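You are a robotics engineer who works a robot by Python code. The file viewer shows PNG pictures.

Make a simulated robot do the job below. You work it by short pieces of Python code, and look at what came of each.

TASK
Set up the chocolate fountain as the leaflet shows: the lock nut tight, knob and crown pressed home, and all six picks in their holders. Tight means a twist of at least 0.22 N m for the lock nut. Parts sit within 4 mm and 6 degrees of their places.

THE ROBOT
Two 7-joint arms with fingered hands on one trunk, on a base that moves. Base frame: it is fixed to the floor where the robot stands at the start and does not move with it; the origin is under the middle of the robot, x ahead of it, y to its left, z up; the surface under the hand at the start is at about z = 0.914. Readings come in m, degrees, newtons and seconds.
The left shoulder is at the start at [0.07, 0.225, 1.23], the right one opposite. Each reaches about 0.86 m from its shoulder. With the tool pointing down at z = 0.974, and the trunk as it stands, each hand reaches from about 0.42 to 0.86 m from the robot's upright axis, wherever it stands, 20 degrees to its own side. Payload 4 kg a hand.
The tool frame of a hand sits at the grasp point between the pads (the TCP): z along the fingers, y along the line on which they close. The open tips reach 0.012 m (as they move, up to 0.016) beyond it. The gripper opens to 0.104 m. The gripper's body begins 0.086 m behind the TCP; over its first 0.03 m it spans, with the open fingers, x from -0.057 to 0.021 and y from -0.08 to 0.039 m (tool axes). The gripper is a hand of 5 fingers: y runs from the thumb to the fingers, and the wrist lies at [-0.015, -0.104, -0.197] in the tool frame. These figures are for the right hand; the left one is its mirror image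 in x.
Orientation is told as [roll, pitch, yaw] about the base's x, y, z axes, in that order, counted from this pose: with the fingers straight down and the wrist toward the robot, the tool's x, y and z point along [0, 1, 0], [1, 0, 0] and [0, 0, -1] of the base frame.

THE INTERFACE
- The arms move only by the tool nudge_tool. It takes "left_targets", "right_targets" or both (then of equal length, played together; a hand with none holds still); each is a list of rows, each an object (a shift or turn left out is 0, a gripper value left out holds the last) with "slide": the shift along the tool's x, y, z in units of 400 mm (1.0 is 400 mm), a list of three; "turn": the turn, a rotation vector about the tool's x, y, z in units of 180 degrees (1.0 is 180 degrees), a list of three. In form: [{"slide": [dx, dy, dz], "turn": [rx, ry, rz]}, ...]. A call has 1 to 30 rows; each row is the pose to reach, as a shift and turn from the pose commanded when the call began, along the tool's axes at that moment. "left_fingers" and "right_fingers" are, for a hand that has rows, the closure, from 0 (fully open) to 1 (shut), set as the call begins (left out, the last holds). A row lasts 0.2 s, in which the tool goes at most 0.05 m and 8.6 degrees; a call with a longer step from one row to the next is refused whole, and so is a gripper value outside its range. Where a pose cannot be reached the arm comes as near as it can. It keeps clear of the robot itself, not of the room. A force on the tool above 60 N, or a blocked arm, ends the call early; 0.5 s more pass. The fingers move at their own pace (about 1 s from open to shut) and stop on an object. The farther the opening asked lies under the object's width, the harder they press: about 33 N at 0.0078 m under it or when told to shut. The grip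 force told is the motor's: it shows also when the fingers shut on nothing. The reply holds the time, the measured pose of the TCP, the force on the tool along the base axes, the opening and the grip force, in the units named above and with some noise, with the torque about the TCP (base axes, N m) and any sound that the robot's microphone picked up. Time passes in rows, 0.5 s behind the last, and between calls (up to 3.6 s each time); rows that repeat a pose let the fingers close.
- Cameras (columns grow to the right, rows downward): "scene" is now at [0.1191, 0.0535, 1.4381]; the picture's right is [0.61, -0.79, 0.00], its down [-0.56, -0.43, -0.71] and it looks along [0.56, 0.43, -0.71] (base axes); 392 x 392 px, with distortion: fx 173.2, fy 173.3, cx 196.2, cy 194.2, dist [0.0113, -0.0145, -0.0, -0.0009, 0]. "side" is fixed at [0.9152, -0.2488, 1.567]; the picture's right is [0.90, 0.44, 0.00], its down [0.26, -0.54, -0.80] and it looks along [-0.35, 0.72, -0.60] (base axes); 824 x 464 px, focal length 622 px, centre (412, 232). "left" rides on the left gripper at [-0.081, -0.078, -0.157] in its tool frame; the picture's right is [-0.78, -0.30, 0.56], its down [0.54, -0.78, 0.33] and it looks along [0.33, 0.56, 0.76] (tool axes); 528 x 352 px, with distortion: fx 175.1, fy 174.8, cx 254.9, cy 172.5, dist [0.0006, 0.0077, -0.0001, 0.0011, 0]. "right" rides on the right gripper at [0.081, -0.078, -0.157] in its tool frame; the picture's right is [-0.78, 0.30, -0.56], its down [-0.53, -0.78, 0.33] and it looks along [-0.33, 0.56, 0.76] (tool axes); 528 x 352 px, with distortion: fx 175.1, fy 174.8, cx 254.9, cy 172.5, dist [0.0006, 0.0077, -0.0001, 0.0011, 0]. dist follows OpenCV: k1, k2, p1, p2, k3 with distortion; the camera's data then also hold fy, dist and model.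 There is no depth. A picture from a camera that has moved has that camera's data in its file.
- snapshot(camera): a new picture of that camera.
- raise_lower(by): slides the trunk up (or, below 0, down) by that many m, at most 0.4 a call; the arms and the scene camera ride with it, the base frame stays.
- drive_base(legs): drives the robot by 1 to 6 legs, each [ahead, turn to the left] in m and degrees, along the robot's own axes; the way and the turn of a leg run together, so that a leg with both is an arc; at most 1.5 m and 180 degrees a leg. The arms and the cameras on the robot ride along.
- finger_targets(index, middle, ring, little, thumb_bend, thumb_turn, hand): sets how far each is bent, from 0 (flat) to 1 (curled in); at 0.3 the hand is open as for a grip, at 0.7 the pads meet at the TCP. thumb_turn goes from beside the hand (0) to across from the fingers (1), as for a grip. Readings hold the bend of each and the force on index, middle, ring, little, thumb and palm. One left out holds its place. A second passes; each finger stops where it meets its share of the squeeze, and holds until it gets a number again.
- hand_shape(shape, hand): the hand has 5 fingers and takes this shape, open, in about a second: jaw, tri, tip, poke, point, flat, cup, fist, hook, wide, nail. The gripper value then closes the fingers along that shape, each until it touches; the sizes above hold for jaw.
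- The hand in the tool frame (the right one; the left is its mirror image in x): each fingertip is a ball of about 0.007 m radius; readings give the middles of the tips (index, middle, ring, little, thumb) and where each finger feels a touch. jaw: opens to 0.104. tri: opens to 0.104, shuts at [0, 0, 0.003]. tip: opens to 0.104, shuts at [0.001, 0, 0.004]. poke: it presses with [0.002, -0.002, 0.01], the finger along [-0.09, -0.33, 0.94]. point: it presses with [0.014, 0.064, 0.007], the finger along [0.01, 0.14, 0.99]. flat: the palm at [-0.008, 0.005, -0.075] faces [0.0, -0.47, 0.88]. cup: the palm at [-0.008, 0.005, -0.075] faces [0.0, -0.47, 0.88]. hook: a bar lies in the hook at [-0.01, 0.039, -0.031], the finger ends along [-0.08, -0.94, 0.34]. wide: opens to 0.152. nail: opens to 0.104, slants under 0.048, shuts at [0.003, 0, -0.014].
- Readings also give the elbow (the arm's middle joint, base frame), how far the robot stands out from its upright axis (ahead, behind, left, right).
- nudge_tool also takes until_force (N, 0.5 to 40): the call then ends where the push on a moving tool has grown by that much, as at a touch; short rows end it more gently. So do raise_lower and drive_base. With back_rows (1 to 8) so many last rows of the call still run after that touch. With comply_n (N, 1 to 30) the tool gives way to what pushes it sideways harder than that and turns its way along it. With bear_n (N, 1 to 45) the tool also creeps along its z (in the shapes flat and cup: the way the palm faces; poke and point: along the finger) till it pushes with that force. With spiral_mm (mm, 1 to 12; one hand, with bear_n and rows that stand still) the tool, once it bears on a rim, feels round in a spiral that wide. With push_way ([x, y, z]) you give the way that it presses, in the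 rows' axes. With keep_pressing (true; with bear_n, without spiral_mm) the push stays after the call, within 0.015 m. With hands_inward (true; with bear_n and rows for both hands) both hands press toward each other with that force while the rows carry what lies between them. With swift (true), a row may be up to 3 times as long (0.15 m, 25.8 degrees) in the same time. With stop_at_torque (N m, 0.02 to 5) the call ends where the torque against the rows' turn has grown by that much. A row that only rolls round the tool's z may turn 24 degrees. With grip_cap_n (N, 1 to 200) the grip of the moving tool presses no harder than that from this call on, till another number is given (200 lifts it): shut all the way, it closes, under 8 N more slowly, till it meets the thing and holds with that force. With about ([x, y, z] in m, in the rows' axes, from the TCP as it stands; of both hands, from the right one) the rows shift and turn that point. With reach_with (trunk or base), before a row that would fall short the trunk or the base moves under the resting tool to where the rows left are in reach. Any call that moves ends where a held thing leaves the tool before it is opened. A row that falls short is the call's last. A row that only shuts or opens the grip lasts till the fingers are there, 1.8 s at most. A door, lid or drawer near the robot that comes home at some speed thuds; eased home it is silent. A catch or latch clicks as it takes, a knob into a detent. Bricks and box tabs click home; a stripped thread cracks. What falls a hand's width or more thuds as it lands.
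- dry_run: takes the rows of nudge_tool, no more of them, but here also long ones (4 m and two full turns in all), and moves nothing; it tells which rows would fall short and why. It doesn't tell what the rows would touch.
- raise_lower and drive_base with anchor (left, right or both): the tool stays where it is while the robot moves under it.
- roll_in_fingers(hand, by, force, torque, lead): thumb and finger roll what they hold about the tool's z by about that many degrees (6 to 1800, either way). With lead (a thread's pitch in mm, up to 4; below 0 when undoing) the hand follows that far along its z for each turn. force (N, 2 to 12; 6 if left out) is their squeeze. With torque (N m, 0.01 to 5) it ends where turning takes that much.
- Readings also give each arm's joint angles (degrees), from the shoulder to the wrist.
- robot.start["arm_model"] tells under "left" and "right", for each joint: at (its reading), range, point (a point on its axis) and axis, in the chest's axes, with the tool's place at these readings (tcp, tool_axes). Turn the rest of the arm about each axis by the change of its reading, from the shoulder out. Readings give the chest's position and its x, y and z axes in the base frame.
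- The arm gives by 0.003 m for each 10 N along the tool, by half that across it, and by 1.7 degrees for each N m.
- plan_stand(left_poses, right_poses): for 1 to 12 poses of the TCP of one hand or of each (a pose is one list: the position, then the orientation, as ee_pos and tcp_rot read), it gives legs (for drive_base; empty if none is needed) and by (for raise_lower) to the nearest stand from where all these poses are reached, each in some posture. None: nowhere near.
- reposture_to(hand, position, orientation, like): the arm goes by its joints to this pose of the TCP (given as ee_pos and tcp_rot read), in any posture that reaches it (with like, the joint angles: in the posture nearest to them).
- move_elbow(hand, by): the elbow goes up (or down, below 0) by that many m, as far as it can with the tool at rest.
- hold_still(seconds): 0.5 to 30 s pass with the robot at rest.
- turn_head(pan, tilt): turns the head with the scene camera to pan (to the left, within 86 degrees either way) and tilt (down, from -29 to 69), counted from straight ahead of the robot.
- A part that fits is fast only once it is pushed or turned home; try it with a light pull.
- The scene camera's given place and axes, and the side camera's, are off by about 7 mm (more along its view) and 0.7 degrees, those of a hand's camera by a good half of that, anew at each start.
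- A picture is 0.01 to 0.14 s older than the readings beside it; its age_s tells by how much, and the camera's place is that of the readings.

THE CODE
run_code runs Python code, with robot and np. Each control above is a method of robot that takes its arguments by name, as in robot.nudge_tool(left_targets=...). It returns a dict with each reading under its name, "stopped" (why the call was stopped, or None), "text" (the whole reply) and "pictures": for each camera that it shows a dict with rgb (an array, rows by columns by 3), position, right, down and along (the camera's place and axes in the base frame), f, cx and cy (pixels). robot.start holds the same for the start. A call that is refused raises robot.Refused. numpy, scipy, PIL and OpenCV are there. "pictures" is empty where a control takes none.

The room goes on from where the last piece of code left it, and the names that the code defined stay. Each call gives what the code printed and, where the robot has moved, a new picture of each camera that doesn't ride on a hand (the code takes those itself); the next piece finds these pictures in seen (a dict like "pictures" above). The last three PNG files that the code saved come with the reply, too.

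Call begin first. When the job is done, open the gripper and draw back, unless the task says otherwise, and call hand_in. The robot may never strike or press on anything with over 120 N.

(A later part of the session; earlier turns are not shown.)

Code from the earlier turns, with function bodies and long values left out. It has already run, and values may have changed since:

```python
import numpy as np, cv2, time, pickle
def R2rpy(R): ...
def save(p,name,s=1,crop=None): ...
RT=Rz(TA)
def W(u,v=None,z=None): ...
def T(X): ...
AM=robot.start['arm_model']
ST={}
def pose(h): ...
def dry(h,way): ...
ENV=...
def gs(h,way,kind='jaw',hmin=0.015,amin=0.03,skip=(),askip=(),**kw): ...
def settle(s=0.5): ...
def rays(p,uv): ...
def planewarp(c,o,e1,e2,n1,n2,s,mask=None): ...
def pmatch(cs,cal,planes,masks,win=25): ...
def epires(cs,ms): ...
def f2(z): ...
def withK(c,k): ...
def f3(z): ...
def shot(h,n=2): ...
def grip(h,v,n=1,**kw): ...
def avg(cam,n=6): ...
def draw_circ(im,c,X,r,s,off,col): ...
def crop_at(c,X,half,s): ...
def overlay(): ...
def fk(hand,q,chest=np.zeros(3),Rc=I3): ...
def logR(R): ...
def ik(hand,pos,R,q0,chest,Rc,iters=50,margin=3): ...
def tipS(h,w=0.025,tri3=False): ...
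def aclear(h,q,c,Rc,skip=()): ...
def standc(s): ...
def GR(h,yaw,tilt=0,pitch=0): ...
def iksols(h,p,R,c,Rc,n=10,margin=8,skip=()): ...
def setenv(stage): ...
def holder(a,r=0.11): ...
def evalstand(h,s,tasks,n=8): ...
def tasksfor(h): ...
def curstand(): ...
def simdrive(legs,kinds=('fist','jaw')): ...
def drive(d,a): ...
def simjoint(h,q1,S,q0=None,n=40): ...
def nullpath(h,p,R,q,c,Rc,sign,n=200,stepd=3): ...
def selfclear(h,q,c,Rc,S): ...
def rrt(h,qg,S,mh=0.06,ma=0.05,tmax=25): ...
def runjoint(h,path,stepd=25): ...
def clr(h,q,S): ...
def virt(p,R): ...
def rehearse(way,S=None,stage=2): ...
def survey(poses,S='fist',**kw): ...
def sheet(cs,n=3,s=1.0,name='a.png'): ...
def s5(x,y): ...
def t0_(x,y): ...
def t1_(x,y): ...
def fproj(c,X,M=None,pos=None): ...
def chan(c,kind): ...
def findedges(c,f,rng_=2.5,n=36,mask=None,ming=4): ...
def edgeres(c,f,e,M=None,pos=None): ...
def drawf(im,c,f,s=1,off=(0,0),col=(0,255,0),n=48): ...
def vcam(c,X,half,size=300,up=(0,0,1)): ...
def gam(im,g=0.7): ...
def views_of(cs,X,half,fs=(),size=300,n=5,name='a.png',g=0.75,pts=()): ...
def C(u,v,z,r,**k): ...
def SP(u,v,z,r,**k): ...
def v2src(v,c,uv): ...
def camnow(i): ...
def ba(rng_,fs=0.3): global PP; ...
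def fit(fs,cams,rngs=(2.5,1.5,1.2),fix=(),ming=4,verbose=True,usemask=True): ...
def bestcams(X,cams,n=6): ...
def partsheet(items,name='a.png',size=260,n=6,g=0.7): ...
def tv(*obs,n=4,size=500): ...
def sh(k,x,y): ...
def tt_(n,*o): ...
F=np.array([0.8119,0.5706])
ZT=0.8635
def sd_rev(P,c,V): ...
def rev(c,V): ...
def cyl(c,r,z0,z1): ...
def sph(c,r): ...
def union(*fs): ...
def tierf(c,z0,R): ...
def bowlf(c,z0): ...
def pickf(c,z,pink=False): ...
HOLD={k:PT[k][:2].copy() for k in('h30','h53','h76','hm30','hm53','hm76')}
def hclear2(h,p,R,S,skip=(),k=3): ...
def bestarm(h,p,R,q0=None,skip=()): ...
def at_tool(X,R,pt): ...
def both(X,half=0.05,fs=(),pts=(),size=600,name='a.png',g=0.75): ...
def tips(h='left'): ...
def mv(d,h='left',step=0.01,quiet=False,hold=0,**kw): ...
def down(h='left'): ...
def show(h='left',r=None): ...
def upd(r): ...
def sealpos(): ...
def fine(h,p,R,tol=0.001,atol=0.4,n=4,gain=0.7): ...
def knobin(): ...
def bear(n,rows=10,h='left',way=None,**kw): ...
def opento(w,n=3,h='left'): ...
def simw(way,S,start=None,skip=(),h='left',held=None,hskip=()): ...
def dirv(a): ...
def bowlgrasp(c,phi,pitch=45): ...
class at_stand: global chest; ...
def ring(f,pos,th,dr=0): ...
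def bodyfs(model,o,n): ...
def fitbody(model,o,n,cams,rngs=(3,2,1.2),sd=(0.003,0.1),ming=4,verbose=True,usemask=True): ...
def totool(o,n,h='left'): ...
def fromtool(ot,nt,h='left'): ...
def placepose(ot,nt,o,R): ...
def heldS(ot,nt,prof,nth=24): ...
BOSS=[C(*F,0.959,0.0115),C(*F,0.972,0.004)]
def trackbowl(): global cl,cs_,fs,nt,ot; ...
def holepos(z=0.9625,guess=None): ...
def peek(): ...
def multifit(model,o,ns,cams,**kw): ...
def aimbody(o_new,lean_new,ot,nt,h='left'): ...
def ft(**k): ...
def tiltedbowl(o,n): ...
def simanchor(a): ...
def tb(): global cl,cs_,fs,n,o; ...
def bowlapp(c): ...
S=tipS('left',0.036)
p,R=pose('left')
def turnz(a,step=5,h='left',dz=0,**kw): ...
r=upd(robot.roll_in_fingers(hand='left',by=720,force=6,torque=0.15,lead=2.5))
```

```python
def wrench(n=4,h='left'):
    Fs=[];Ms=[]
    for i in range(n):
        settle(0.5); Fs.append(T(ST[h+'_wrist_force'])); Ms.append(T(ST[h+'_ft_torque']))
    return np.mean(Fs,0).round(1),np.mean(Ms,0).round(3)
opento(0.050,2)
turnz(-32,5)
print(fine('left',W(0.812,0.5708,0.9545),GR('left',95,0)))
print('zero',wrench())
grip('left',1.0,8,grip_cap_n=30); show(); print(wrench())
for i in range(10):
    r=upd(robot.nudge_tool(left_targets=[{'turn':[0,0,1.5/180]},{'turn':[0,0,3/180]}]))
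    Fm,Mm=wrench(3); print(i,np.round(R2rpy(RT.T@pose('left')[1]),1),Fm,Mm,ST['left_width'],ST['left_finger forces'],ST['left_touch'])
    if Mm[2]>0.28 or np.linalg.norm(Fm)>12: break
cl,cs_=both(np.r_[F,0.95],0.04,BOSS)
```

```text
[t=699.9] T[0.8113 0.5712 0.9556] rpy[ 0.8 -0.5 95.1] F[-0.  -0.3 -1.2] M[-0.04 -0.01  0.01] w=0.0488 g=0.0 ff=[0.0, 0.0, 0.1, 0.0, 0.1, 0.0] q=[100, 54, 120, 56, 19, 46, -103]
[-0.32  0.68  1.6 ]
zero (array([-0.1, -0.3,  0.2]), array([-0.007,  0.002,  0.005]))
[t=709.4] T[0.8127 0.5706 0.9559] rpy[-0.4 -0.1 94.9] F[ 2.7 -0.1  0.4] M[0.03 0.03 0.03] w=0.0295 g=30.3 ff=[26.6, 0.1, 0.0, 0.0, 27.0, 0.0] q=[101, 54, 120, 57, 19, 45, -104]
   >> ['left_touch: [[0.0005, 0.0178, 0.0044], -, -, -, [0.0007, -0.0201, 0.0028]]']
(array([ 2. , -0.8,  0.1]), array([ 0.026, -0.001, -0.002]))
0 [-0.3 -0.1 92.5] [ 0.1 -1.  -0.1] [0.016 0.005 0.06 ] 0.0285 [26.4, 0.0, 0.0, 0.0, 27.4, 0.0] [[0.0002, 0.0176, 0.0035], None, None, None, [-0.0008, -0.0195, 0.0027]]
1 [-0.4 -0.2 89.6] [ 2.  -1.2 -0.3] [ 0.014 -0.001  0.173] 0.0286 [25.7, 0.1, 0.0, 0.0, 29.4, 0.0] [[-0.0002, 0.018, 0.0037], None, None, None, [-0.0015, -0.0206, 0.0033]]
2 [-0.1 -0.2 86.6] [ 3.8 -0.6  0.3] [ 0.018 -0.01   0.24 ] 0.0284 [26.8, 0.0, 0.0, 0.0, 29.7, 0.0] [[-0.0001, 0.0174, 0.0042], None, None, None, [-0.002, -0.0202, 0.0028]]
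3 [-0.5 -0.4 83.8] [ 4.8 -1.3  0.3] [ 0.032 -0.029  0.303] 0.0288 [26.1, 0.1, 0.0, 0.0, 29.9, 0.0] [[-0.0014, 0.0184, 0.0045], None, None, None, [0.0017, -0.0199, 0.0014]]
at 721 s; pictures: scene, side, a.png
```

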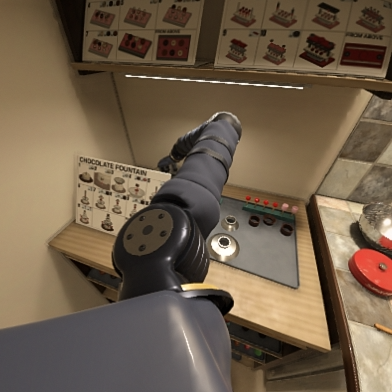

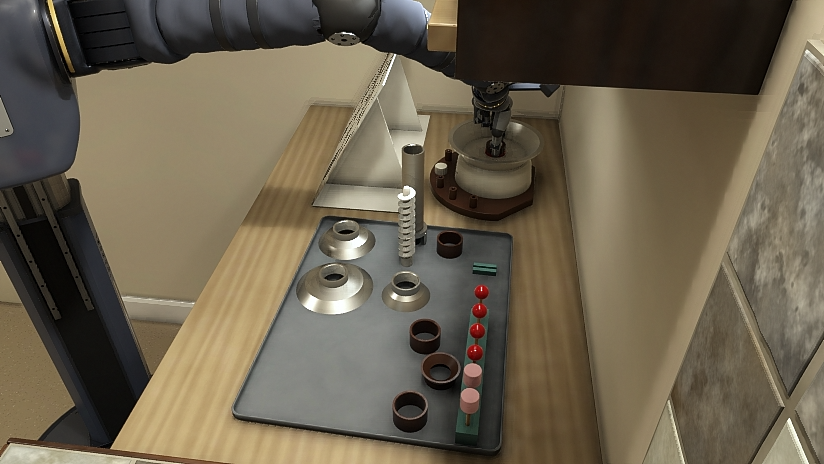

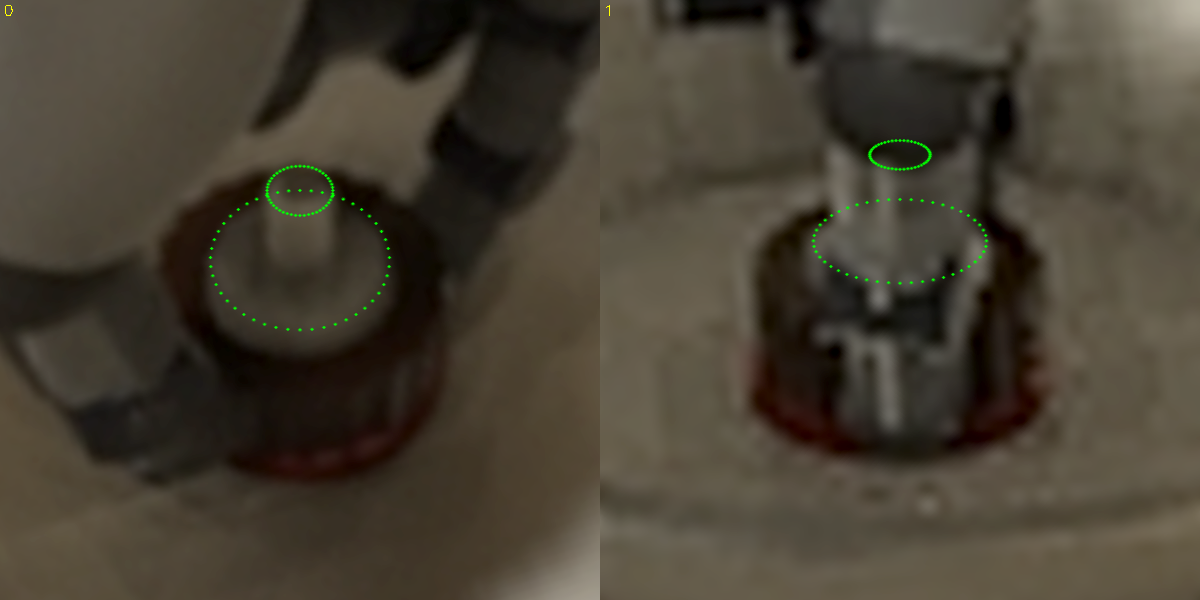

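```python
mv([0.0005,0,0],quiet=True)
print(wrench(3))
r=upd(robot.nudge_tool(left_targets=[{'turn':[0,0,1.25/180]},{'turn':[0,0,2.5/180]}]))
print(np.round(R2rpy(RT.T@pose('left')[1]),1),wrench(6),ST['left_width'],ST['left_finger forces'],ST['left_touch'])
```

```text
(array([ 4.1, -1.4, -0.2]), array([ 0.054, -0.018,  0.263]))
[-0.3 -0.1 81. ] (array([ 3.4, -0.5, -0.2]), array([ 0.062, -0.02 ,  0.22 ])) 0.0284 [26.9, 0.0, 0.1, 0.0, 28.0, 0.0] [[-0.0006, 0.018, 0.0038], None, None, None, [-0.0001, -0.0187, 0.0028]]
at 727 s; pictures: scene, side
```

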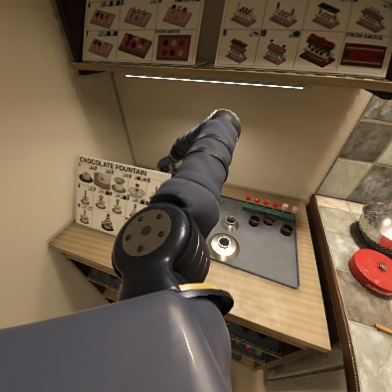

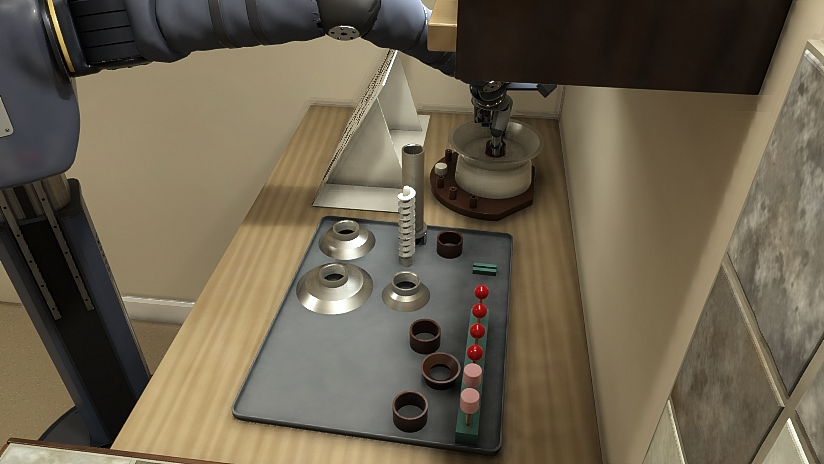

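```python
def crop_tool(c,half=0.03,size=400):
    p,R=c['tp'],c['tR']; v=vcam(c,p+R@np.array([0,0,0.006]),half,size); return gam(v['rgb'],0.55)
ims=[]; c0=shot('left'); s0=shot('side'); ims.append(crop_tool(c0))
for i in range(5):
    r=upd(robot.nudge_tool(left_targets=[{'turn':[0,0,1.5/180]},{'turn':[0,0,3/180]}]))
    m0=T(ST['left_ft_torque'])[2]
    Fm,Mm=wrench(3); print(i,np.round(R2rpy(RT.T@pose('left')[1]),1),round(m0,2),Fm,Mm,ST['left_width'],ST['left_finger forces'],ST['left_touch'])
    c1=shot('left'); ims.append(crop_tool(c1))
    if Mm[2]>0.34 or np.linalg.norm(Fm)>12: break
while len(ims)<6: ims.append(ims[0]*0)
save(np.vstack([np.hstack(ims[:3]),np.hstack(ims[3:6])]),'a.png')
s1=shot('side')
hf=[C(*HOLD[k],0.898,0.0075) for k in HOLD]
views_of([s0,s1],np.array([0.76,0.52,0.89]),0.08,hf,600,2,'b.png')
```

```text
0 [-0.3 -0.3 78.2] 0.26 [ 3.1 -0.8  0.5] [ 0.017 -0.013  0.25 ] 0.0284 [26.6, 0.0, 0.0, 0.0, 29.3, 0.1] [[-0.0017, 0.0182, 0.0039], None, None, None, [-0.0008, -0.0201, 0.0028]]
1 [-0.4 -0.2 75.4] 0.27 [ 4.  -2.5  0.2] [ 0.004 -0.019  0.357] 0.0283 [27.1, 0.0, 0.0, 0.1, 31.8, 0.0] [[0.0001, 0.0181, 0.003], None, None, None, [0.0002, -0.0199, 0.0032]]
at 734 s; pictures: scene, side, a.png, b.png
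```

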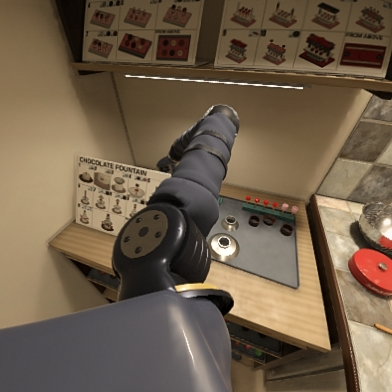

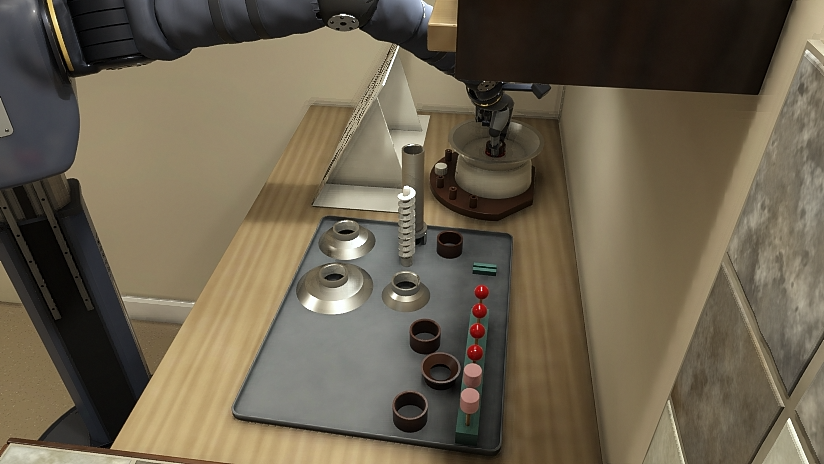

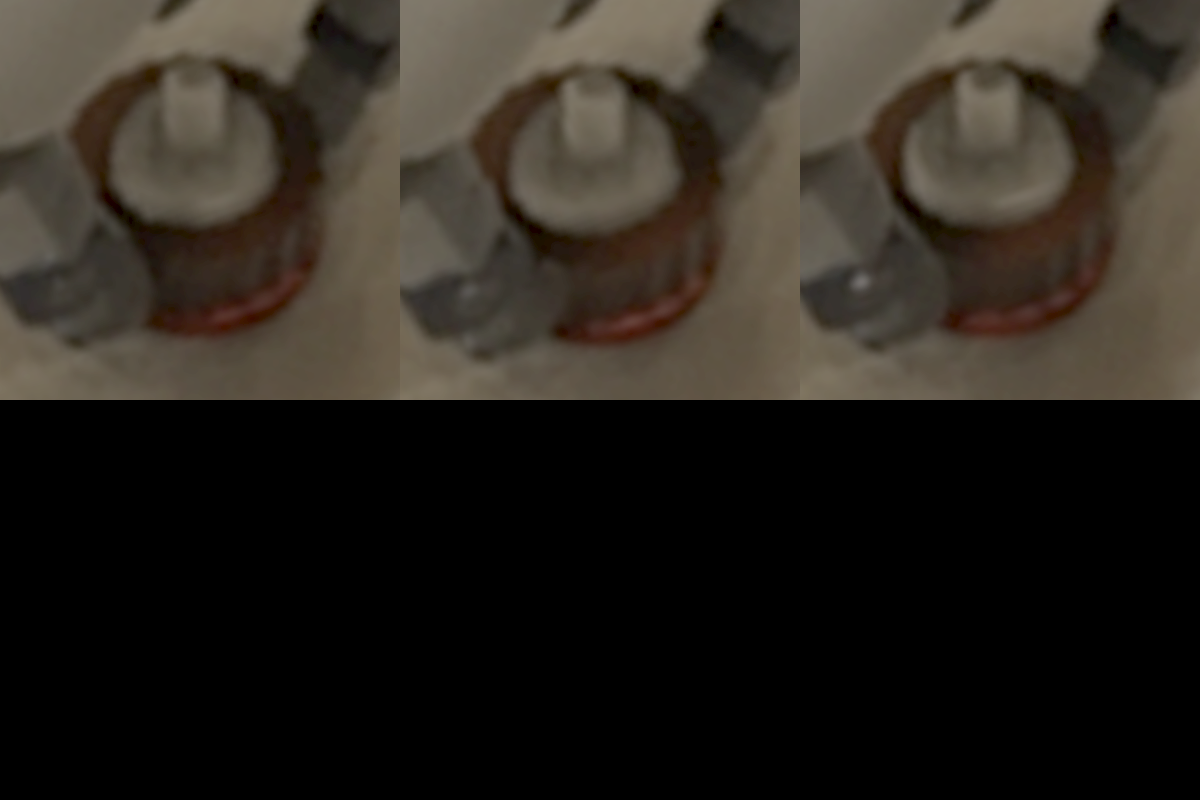

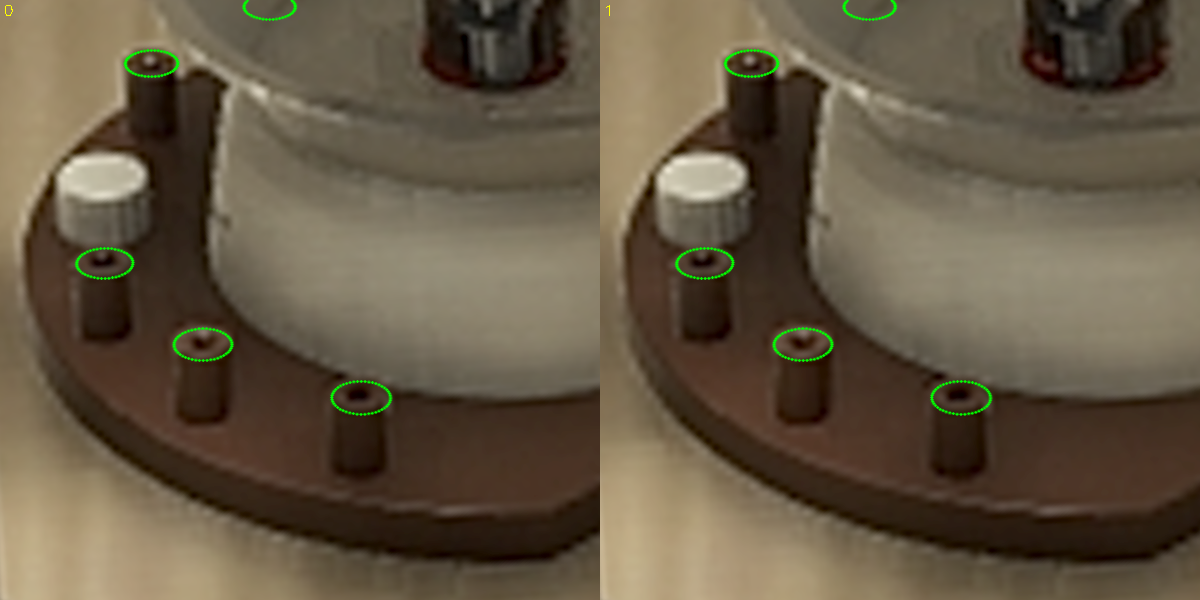

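```python
for i in range(4): print(wrench(4),ST['left_width'],ST['left_finger forces'],ST['left_fingertips'][0],ST['left_fingertips'][4])
```

```text
(array([ 3.9, -2.7,  0.3]), array([ 0.041, -0.019,  0.388])) 0.0286 [26.9, 0.1, 0.0, 0.1, 28.4, 0.1] [-0.0012, 0.0222, 0.0047] [0.0053, -0.0242, 0.0025]
(array([ 2. , -1.9,  0. ]), array([ 0.024, -0.022,  0.2  ])) 0.0286 [27.5, 0.0, 0.1, 0.0, 28.9, 0.0] [0.0, 0.0217, 0.0035] [0.002, -0.0236, 0.0021]
(array([ 0.7, -1.5,  0.4]), array([ 0.017,  0.005, -0.012])) 0.0291 [27.4, 0.0, 0.1, 0.1, 28.3, 0.1] [0.0004, 0.021, 0.0036] [0.0006, -0.0254, 0.0021]
(array([-1. , -0.7,  0.2]), array([-0.025, -0.02 , -0.092])) 0.0291 [26.6, 0.0, 0.0, 0.1, 27.6, 0.1] [-0.0015, 0.0214, 0.0036] [-0.0001, -0.0253, 0.003]
at 742 s; pictures: scene, side
```

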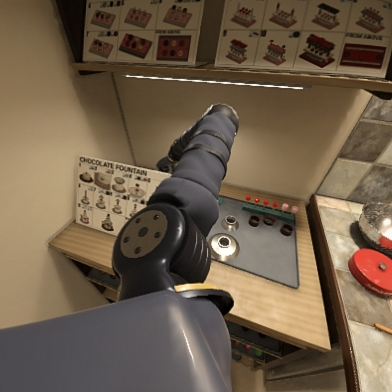

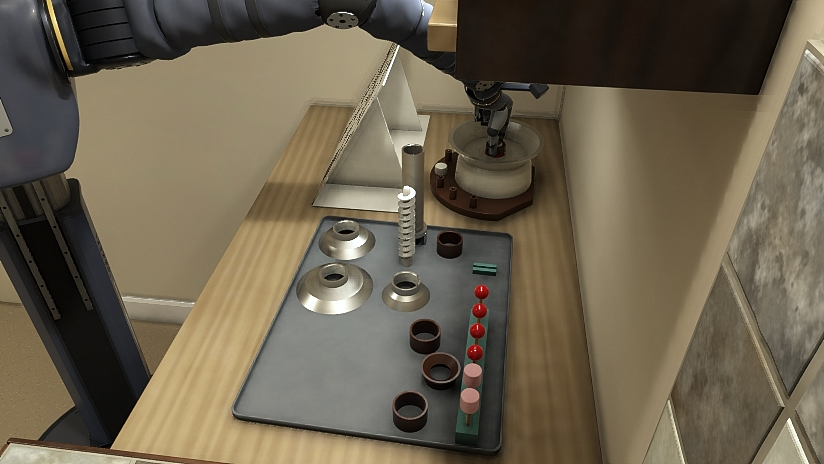

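```python
opento(0.050,3); show()
turnz(-20,5)
print(fine('left',W(0.8125,0.5704,0.955),GR('left',95,0)))
grip('left',1.0,3,grip_cap_n=30); show()
y0=R2rpy(RT.T@pose('left')[1])[2]
r=turnz(24,1.0,stop_at_torque=0.3)
print('turned',y0-R2rpy(RT.T@pose('left')[1])[2],wrench(2),ST['left_fingertips'][0],ST['left_fingertips'][4])
opento(0.050,3); show()
cl,cs_=both(np.r_[F,0.95],0.04,BOSS)
```

```text
[t=744.1] T[0.8119 0.5702 0.9553] rpy[-0.2 -0.1 74.6] F[-0.7  0.9  0.2] M[-0.03  0.01 -0.03] w=0.0492 g=0.1 ff=[0.1, 0.0, 0.1, 0.1, 0.1, 0.0] q=[113, 54, 119, 68, 15, 25, -123]
[t=745.4] T[0.8117 0.5704 0.9558] rpy[-0.3 -0.3 94.5] F[-0.8  1.1  0.4] M[0.   0.   0.01] w=0.0492 g=0.0 ff=[0.1, 0.1, 0.0, 0.1, 0.1, 0.1] q=[101, 54, 120, 57, 19, 44, -104]
[-0.61  0.48  0.  ]
[t=751.9] T[0.8122 0.57   0.9565] rpy[ 0.1  0.2 95.3] F[-0.9 -0.1 -0.4] M[-0.01 -0.03  0.07] w=0.028 g=29.9 ff=[28.5, 0.0, 0.0, 0.0, 28.8, 0.0] q=[101, 54, 120, 56, 19, 46, -103]
   >> ['left_touch: [[-0.0018, 0.0191, 0.0035], -, -, -, [0.0002, -0.019, 0.0035]]']
[t=756.2] T[0.8119 0.5697 0.9562] rpy[ 0.1  0.1 85. ] F[ 0.6 -0.7  0.4] M[0.06 0.02 0.41] w=0.0283 g=30.3 ff=[30.2, 0.1, 0.1, 0.0, 30.6, 0.0] q=[106, 53, 120, 63, 18, 35, -113]
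   >> ['left_touch: [[-0.001, 0.0194, 0.0039], -, -, -, [-0.0002, -0.0184, 0.0031]]', 'stopped in row 12 (left hand): the torque grew by the amount asked; the commanded pose is now the measured one']
turned 10.300000000000011 (array([0.8, 0.3, 0.7]), array([-0.005,  0.017,  0.355])) [-0.0009, 0.0224, 0.0047] [-0.0006, -0.0232, 0.003]
[t=759.1] T[0.8121 0.5697 0.9561] rpy[-0.1  0.1 84.3] F[ 0.1 -0.   0.4] M[-0.01 -0.03 -0.01] w=0.0506 g=0.0 ff=[0.0, 0.1, 0.1, 0.0, 0.0, 0.0] q=[107, 53, 120, 63, 17, 34, -114]
at 760 s; pictures: scene, side, a.png
```

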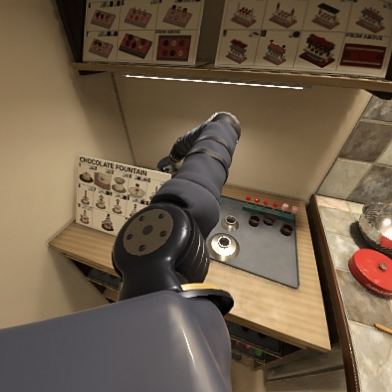

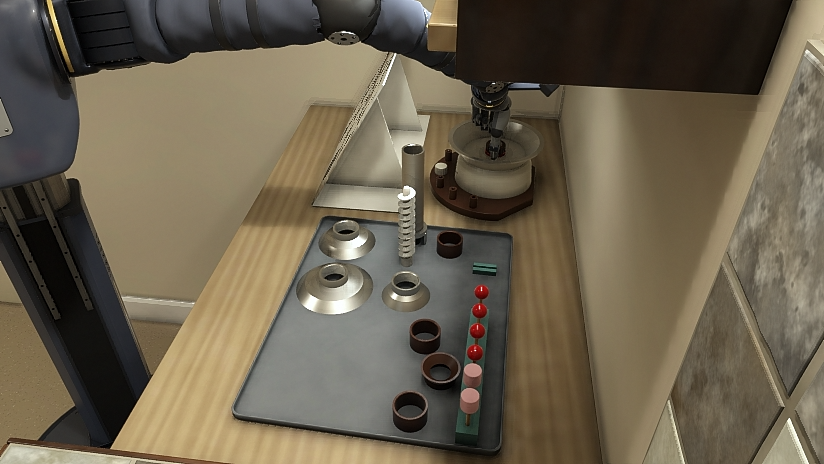

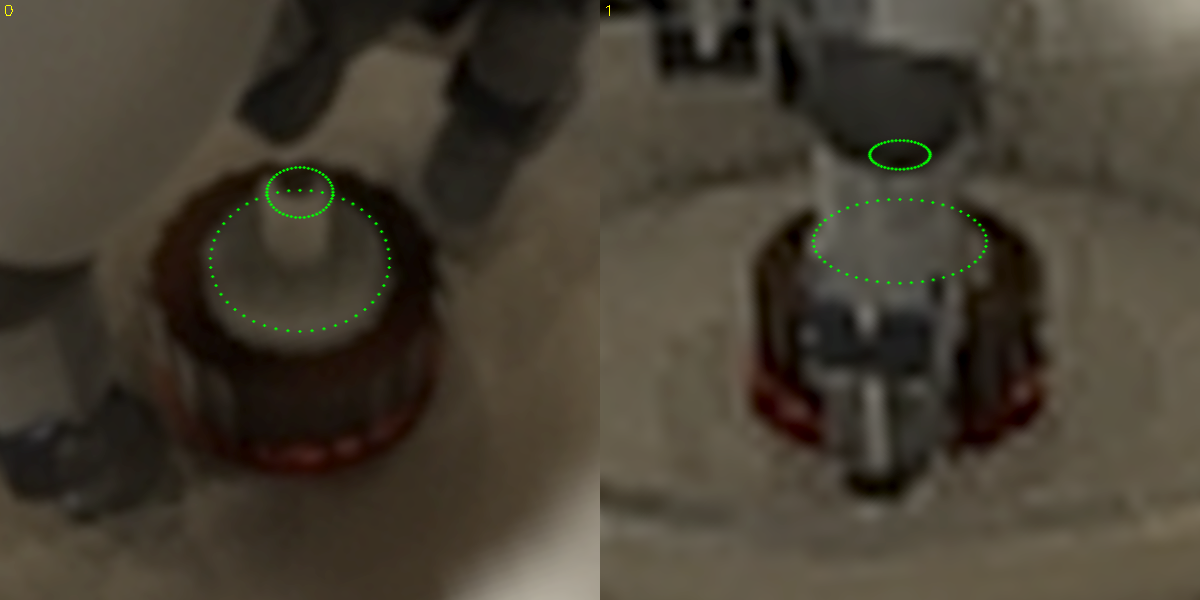

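```python
mv([0,0,0.045],step=0.01)
cl=shot('left',3); cs_=shot('side',3)
fsn=[C(F[0],F[1],0.954,0.0188),C(F[0],F[1],0.954,0.0122)]
fit(fsn[:1],[cl,cs_])
views_of([cl,cs_],np.r_[F,0.955],0.03,[],600,2)
ENV['nut']=cyl(F,0.019,0.939,0.955)
views_of([cs_],np.array([0.672,0.33,0.955]),0.11,[],900,1,'b.png')
```

```text
[t=761.7] T[0.8114 0.5705 1.0002] rpy[-0.1  0.1 84.3] F[-0.3  0.2 -0.7] M[0.01 0.01 0.02] w=0.0506 g=0.0 ff=[0.0, 0.0, 0.0, 0.0, 0.0, 0.0] q=[115, 51, 112, 66, 17, 36, -117]
[[0.8113, 0.5705, 0.9557, 0.019]] n 67 med 0.16
at 763 s; pictures: scene, side, a.png, b.png
```

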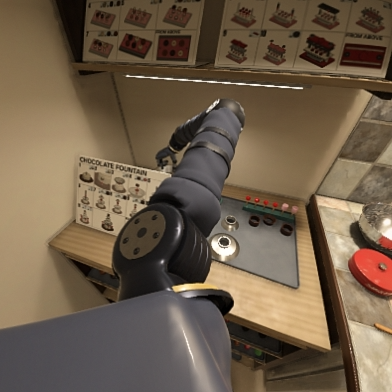

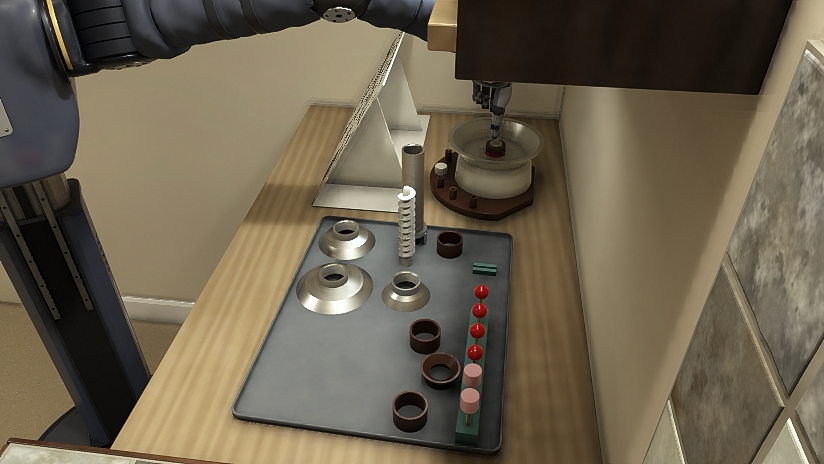

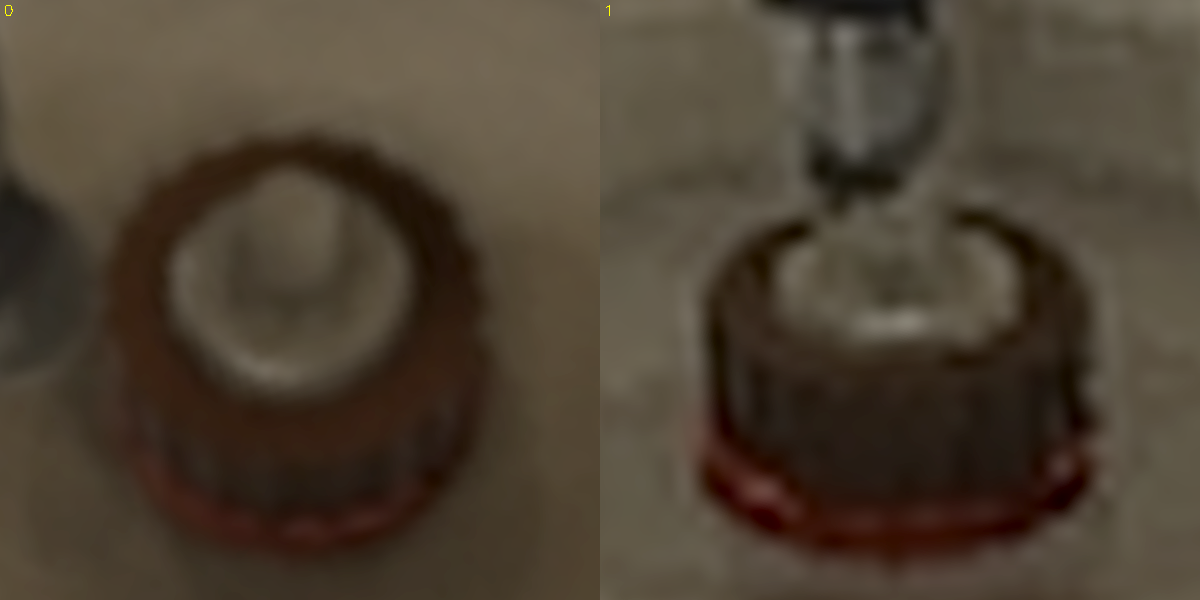

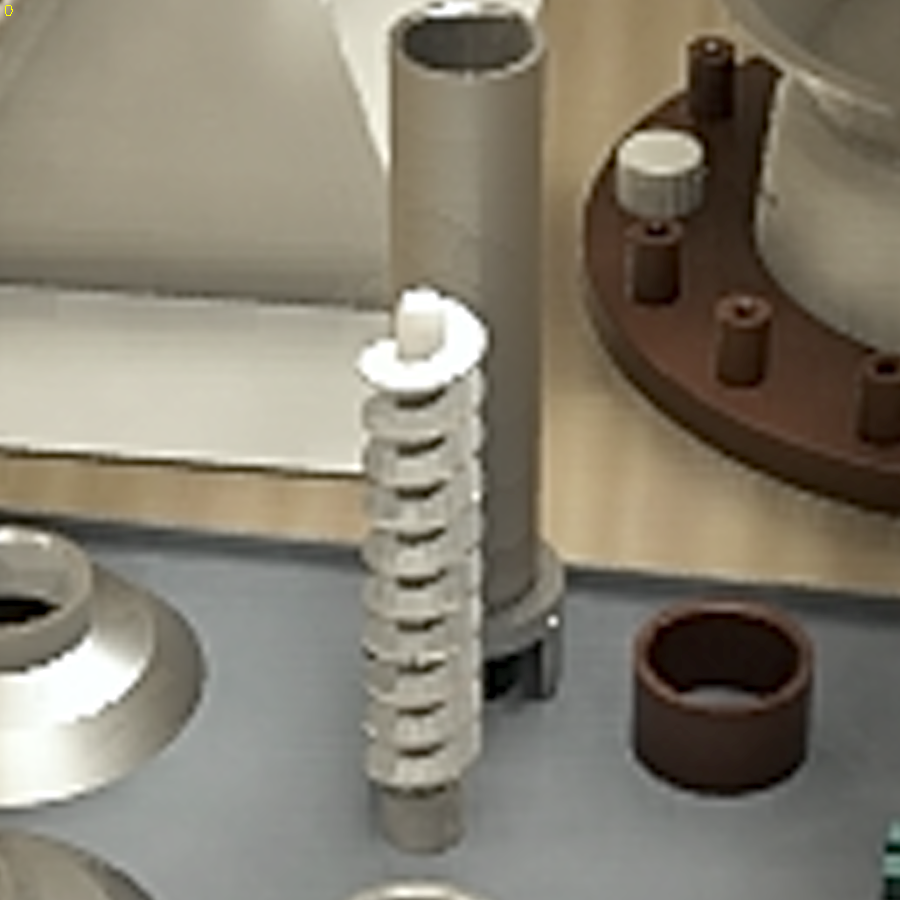

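```python
AUG=np.array([0.6702,0.2959]); TUB=np.array([0.673,0.361])
def graspP(c,z,R,dz=0.0035): return W(c[0],c[1],z)-R@np.array([0,0,dz])
def ev(c,z,yaw,tilt,S,skip,q0=None,pitch=0):
    R=GR('left',yaw,tilt,pitch); p=graspP(c,z,R); a=bestarm('left',p,R,q0)
    return hclear2('left',p,R,S,skip,1)[0],(round(a[0][0]*1000),a[0][1]),a[1].astype(int).tolist(),float(a[2])
print(AM['left']['range'])
S=tipS('left',0.05)
hg=0.125
for tilt in(35,50,65):
    print('tilt',tilt)
    for yaw in(70,90,110,130,150): print(' pick',yaw,ev(AUG,ZT+hg,yaw,tilt,S,('auger',)))
    for yaw in(90,105,120):
        print(' place',yaw,ev(F,0.959+hg,yaw,tilt,S,('auger',)),'| hi',ev(F,0.99+hg,yaw,tilt,S,('auger',))[:2])
```

```text
[[-66.0, 170.0], [-23.0, 147.0], [-147.0, 147.0], [2.0, 144.0], [-164.0, 164.0], [-115.0, 115.0], [-172.0, 172.0]]
tilt 35
 pick 70 ((-4.6, 'tube', 24), (152, 'auger'), [130, 22, 143, 135, 33, -44, -108], 0.0002)
 pick 90 ((3.6, 'tube', 25), (151, 'auger'), [112, -4, 135, 128, 52, -8, -90], 0.0)
 pick 110 ((12.4, 'tube', 28), (151, 'auger'), [95, -16, 118, 117, 47, 28, -64], 0.0002)
 pick 130 ((21.6, 'tube', 28), (151, 'auger'), [90, -13, 112, 105, 42, 52, -45], 0.0)
 pick 150 ((32.5, 'tube', 28), (151, 'auger'), [88, -5, 109, 92, 40, 72, -30], 0.0)
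 place 90 ((87.9, 'leaflet', 2), (76, 'shelf'), [142, 41, 103, 96, 28, -4, -117], 0.0002) | hi ((63.7, 'shelf', 17), (68, 'shelf'))
 place 105 ((94.7, 'shelf', 17), (68, 'shelf'), [120, 36, 104, 91, 34, 13, -96], 0.0) | hi ((63.7, 'shelf', 17), (56, 'shelf'))
 place 120 ((94.7, 'shelf', 17), (75, 'shelf'), [106, 34, 101, 82, 34, 33, -77], 0.0001) | hi ((63.7, 'shelf', 17), (55, 'shelf'))
tilt 50
 pick 70 ((-4.6, 'tube', 24), (128, 'shelf'), [158, 66, 142, 137, 23, -88, -135], 0.0)
 pick 90 ((4.9, 'tube', 26), (156, 'auger'), [109, -2, 143, 130, 57, -29, -79], 0.0001)
 pick 110 ((12.4, 'tube', 28), (156, 'auger'), [93, -20, 124, 119, 23, 17, -24], 0.0)
 pick 130 ((21.5, 'tube', 28), (155, 'cstuff'), [81, -20, 108, 105, 40, 49, -29], 0.0)
 pick 150 ((32.4, 'tube', 28), (156, 'auger'), [78, -11, 103, 90, 40, 73, -19], 0.0)
 place 90 ((45.0, 'leaflet', 0), (45, 'leaflet'), [157, 46, 103, 103, 23, -28, -115], 0.0001) | hi ((70.2, 'leaflet', 2), (73, 'leaflet'))
 place 105 ((64.7, 'leaflet', 0), (65, 'leaflet'), [122, 36, 109, 99, 40, -10, -95], 0.0) | hi ((81.5, 'shelf', 17), (82, 'shelf'))
 place 120 ((94.4, 'leaflet', 2), (102, 'leaflet'), [97, 29, 104, 91, 44, 18, -71], 0.0) | hi ((81.5, 'shelf', 17), (97, 'shelf'))
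tilt 65
 pick 70 ((-3.1, 'tube', 25), (82, 'leaflet'), [152, 79, 144, 135, 6, -105, -129], 0.0)
 pick 90 ((5.8, 'tube', 26), (132, 'tL'), [95, -11, 143, 129, 64, -35, -62], 0.0001)
 pick 110 ((12.3, 'tube', 28), (136, 'tL'), [100, -10, 144, 117, 120, -31, -113], 0.0)
 pick 130 ((21.4, 'tube', 28), (148, 'rack'), [85, -19, 121, 102, 11, 44, 9], 0.0)
 pick 150 ((32.4, 'tube', 28), (127, 'cstuff'), [67, -14, 96, 86, 39, 78, -6], 0.0)
 place 90 ((-7.5, 'leaflet', 0), (-8, 'leaflet'), [165, 53, 102, 106, 16, -50, -106], 0.0001) | hi ((21.9, 'leaflet', 0), (22, 'leaflet'))
 place 105 ((19.1, 'leaflet', 0), (19, 'leaflet'), [127, 42, 116, 103, 43, -34, -93], 0.0) | hi ((40.5, 'leaflet', 0), (41, 'leaflet'))
 place 120 ((62.1, 'tube', 0), (62, 'tube'), [83, 24, 105, 95, 62, 10, -68], 0.0) | hi ((79.6, 'leaflet', 2), (83, 'leaflet'))
at 763 s; pictures: none, as the robot has not moved
```

```python
RA=GR('left',122,40); pg=graspP(AUG,ZT+hg,RA)
pre=pg-RA@np.array([0,0,0.06])
way=[(W(0.81,0.55,1.035),GR('left',98,18)),(W(0.79,0.44,1.10),GR('left',112,35)),(W(0.70,0.28,1.11),RA),(pre+[0,0,0.04],RA),(pre,RA)]
st=simw(way,S); simw([(pg,RA)],S,start=st,skip=('auger',))
print(dry('left',way+[(pg,RA)]))
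```

```text
[0.81  0.55  1.035] hand (0.0309, 'boss', 28) arm (0.0645, 'shelf') obj (9,) err 0.0 [116, 40, 108, 81, 27, 26, -103] min|q6| 26
[0.79 0.44 1.1 ] hand (0.0573, 'boss', 28) arm (0.0669, 'shelf') obj (9,) err 0.0 [107, 14, 104, 98, 36, 30, -79] min|q6| 25
[0.7  0.28 1.11] hand (0.0473, 'tube', 46) arm (0.0925, 'shelf') obj (9,) err 0.0 [98, -17, 100, 107, 36, 53, -54] min|q6| 31
[0.636 0.274 1.077] hand (0.0485, 'tube', 28) arm (0.141, 'shelf') obj (9,) err 0.0002 [114, -20, 124, 119, 13, 40, -29] min|q6| 40
[0.636 0.274 1.037] hand (0.0299, 'auger', 28) arm (0.2058, 'shelf') obj (9,) err 0.0002 [109, -18, 126, 118, 16, 37, -26] min|q6| 37
[0.668 0.295 0.991] hand (0.0175, 'tube', 28) arm (0.1526, 'auger') obj (9,) err 0.0 [101, -10, 127, 111, 16, 34, -25] min|q6| 34
every row is in reach
left fingertips at the last pose, as now bent (base frame): [[0.514, 0.518, 0.988], [0.517, 0.465, 1.021], [0.508, 0.449, 1.017], [0.501, 0.439, 1.015], [0.564, 0.477, 0.988]]
at 763 s; pictures: scene, side
```

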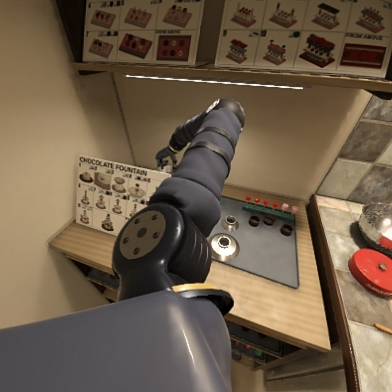

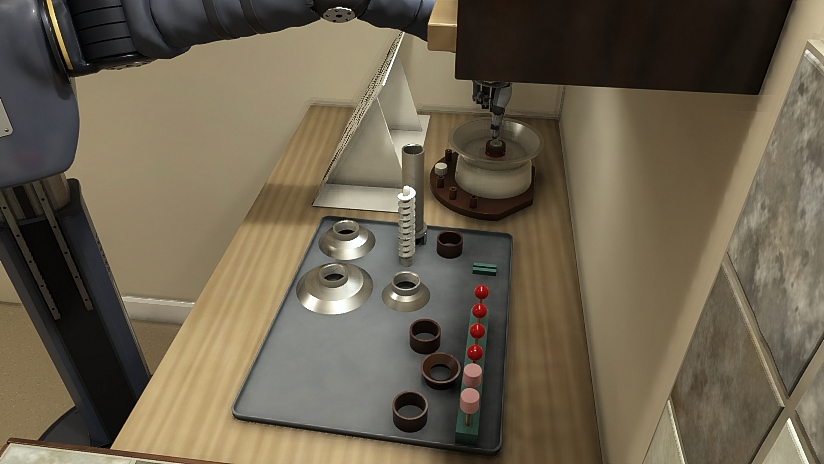

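```python
settle()
gs('left',way[:3],S,hmin=0.02,step=0.02,astep=4)
settle()
gs('left',way[3:],S,hmin=0.02,step=0.02,astep=4)
fa=[C(*AUG,1.02,0.005),C(*AUG,0.99,0.0145),C(*AUG,ZT,0.0105),C(*TUB,1.052,0.018),C(*TUB,0.887,0.025)]
cl,cs_=both(np.r_[AUG,0.95],0.11,fa,size=800)
save(cl,'b.png',2)
```

```text
[t=768.2] T[0.7    0.2802 1.1098] rpy[-40.1   0.  121.9] F[ 0.7 -0.1  0.6] M[ 0.02 -0.01  0.02] w=0.0506 g=0.1 ff=[0.0, 0.0, 0.0, 0.1, 0.1, 0.0] q=[109, -14, 113, 107, 18, 47, -39]
   sim ((0.0309, 'boss', 28), (0.0645, 'shelf', 8), np.float64(0.0), array([ 98., -17., 100., 107.,  36.,  53., -54.])) now arm (0.1327, 'shelf', 17)
[t=770.3] T[0.6356 0.2709 1.0367] rpy[-40.1  -0.1 122. ] F[ 0.1 -0.1  0.4] M[ 0.01 -0.03 -0.03] w=0.0506 g=0.0 ff=[0.0, 0.0, 0.0, 0.1, 0.0, 0.0] q=[114, -14, 133, 117, 1, 36, -13]
   sim ((0.0299, 'auger', 28), (0.1451, 'shelf', 17), np.float64(0.0), array([108., -18., 126., 117.,  17.,  37., -27.])) now arm (0.2079, 'auger', 17)
at 771 s; pictures: scene, side, a.png, b.png
```

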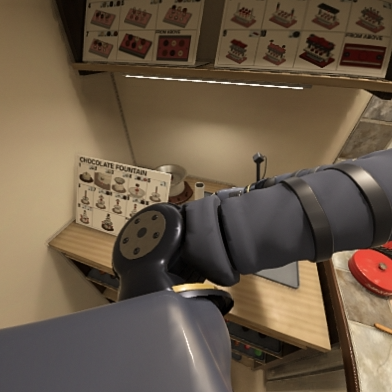

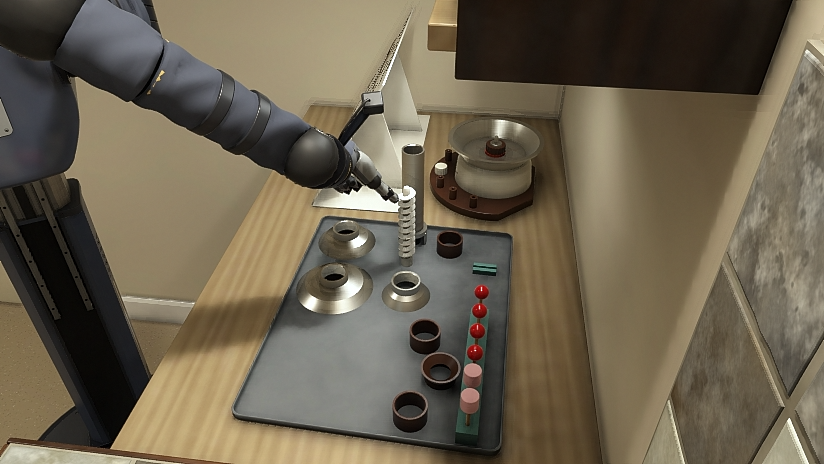

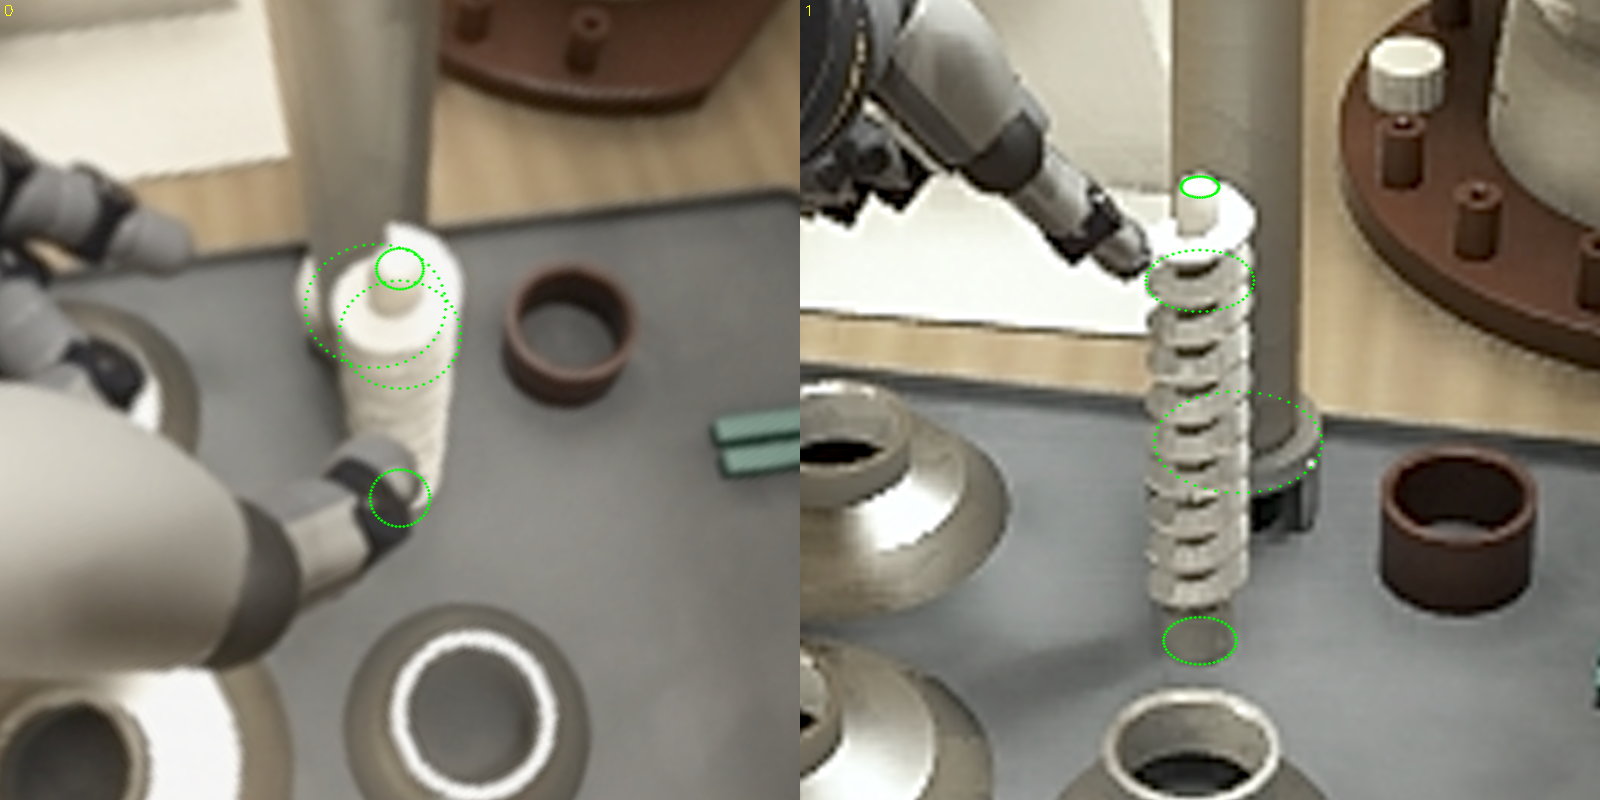

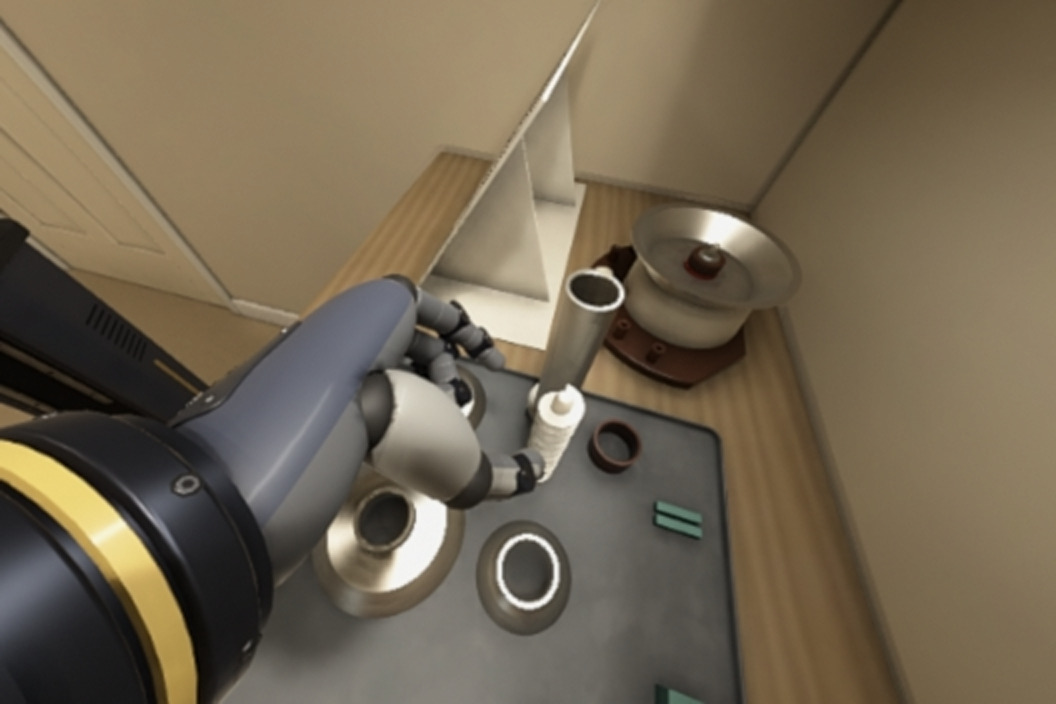

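```python
AUG=np.array([0.6697,0.2960]); pg=graspP(AUG,ZT+hg,RA)
settle()
gs('left',[(pg-RA@np.array([0,0,0.025]),RA)],S,hmin=0.008,step=0.01)
print(fine('left',pg-RA@np.array([0,0,0.025]),RA))
gs('left',[(pg,RA)],S,hmin=0.006,step=0.005,skip=('auger',),until_force=2.5)
print(fine('left',pg,RA,tol=0.0007))
fa=[C(*AUG,1.02,0.005),C(*AUG,ZT+hg,0.0145),C(*AUG,ZT,0.0105)]
tp=tips(); print(tp[[0,4]],tp[[0,4]].mean(0))
cl,cs_=both(np.r_[AUG,0.99],0.05,fa+[SP(*tp[0],0.007),SP(*tp[4],0.007)],size=600)
```

```text
[t=772.9] T[0.6551 0.289  1.0102] rpy[-40.1   0.  122. ] F[-0.4 -0.3  0. ] M[-0.01  0.01 -0.02] w=0.0506 g=0.1 ff=[0.0, 0.0, 0.0, 0.0, 0.0, 0.1] q=[112, -7, 135, 114, -6, 34, -7]
   sim ((0.0138, 'auger', 57), (0.1746, 'auger', 17), np.float64(0.0), array([110.,  -9., 133., 114.,   1.,  34., -12.])) now arm (0.1726, 'auger', 17)
[-0.58 -0.4  -0.93]
[t=779.2] T[0.6687 0.2944 0.992 ] rpy[-40.1   0.  122. ] F[-1.3  0.2  0.7] M[ 0.02  0.02 -0.04] w=0.0506 g=0.1 ff=[0.0, 0.0, 0.0, 0.1, 0.1, 0.0] q=[112, 0, 139, 111, -17, 34, 3]
   sim ((0.0177, 'tube', 28), (0.1527, 'auger', 17), np.float64(0.0), array([111.,  -2., 138., 110., -13.,  33.,  -0.])) now arm (0.1541, 'auger', 17)
[ 0.23 -0.46  0.42]
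[[0.6534 0.3232 0.9884]
 [0.6874 0.2684 0.9897]] [0.6704 0.2958 0.989 ]
at 783 s; pictures: scene, side, a.png
```

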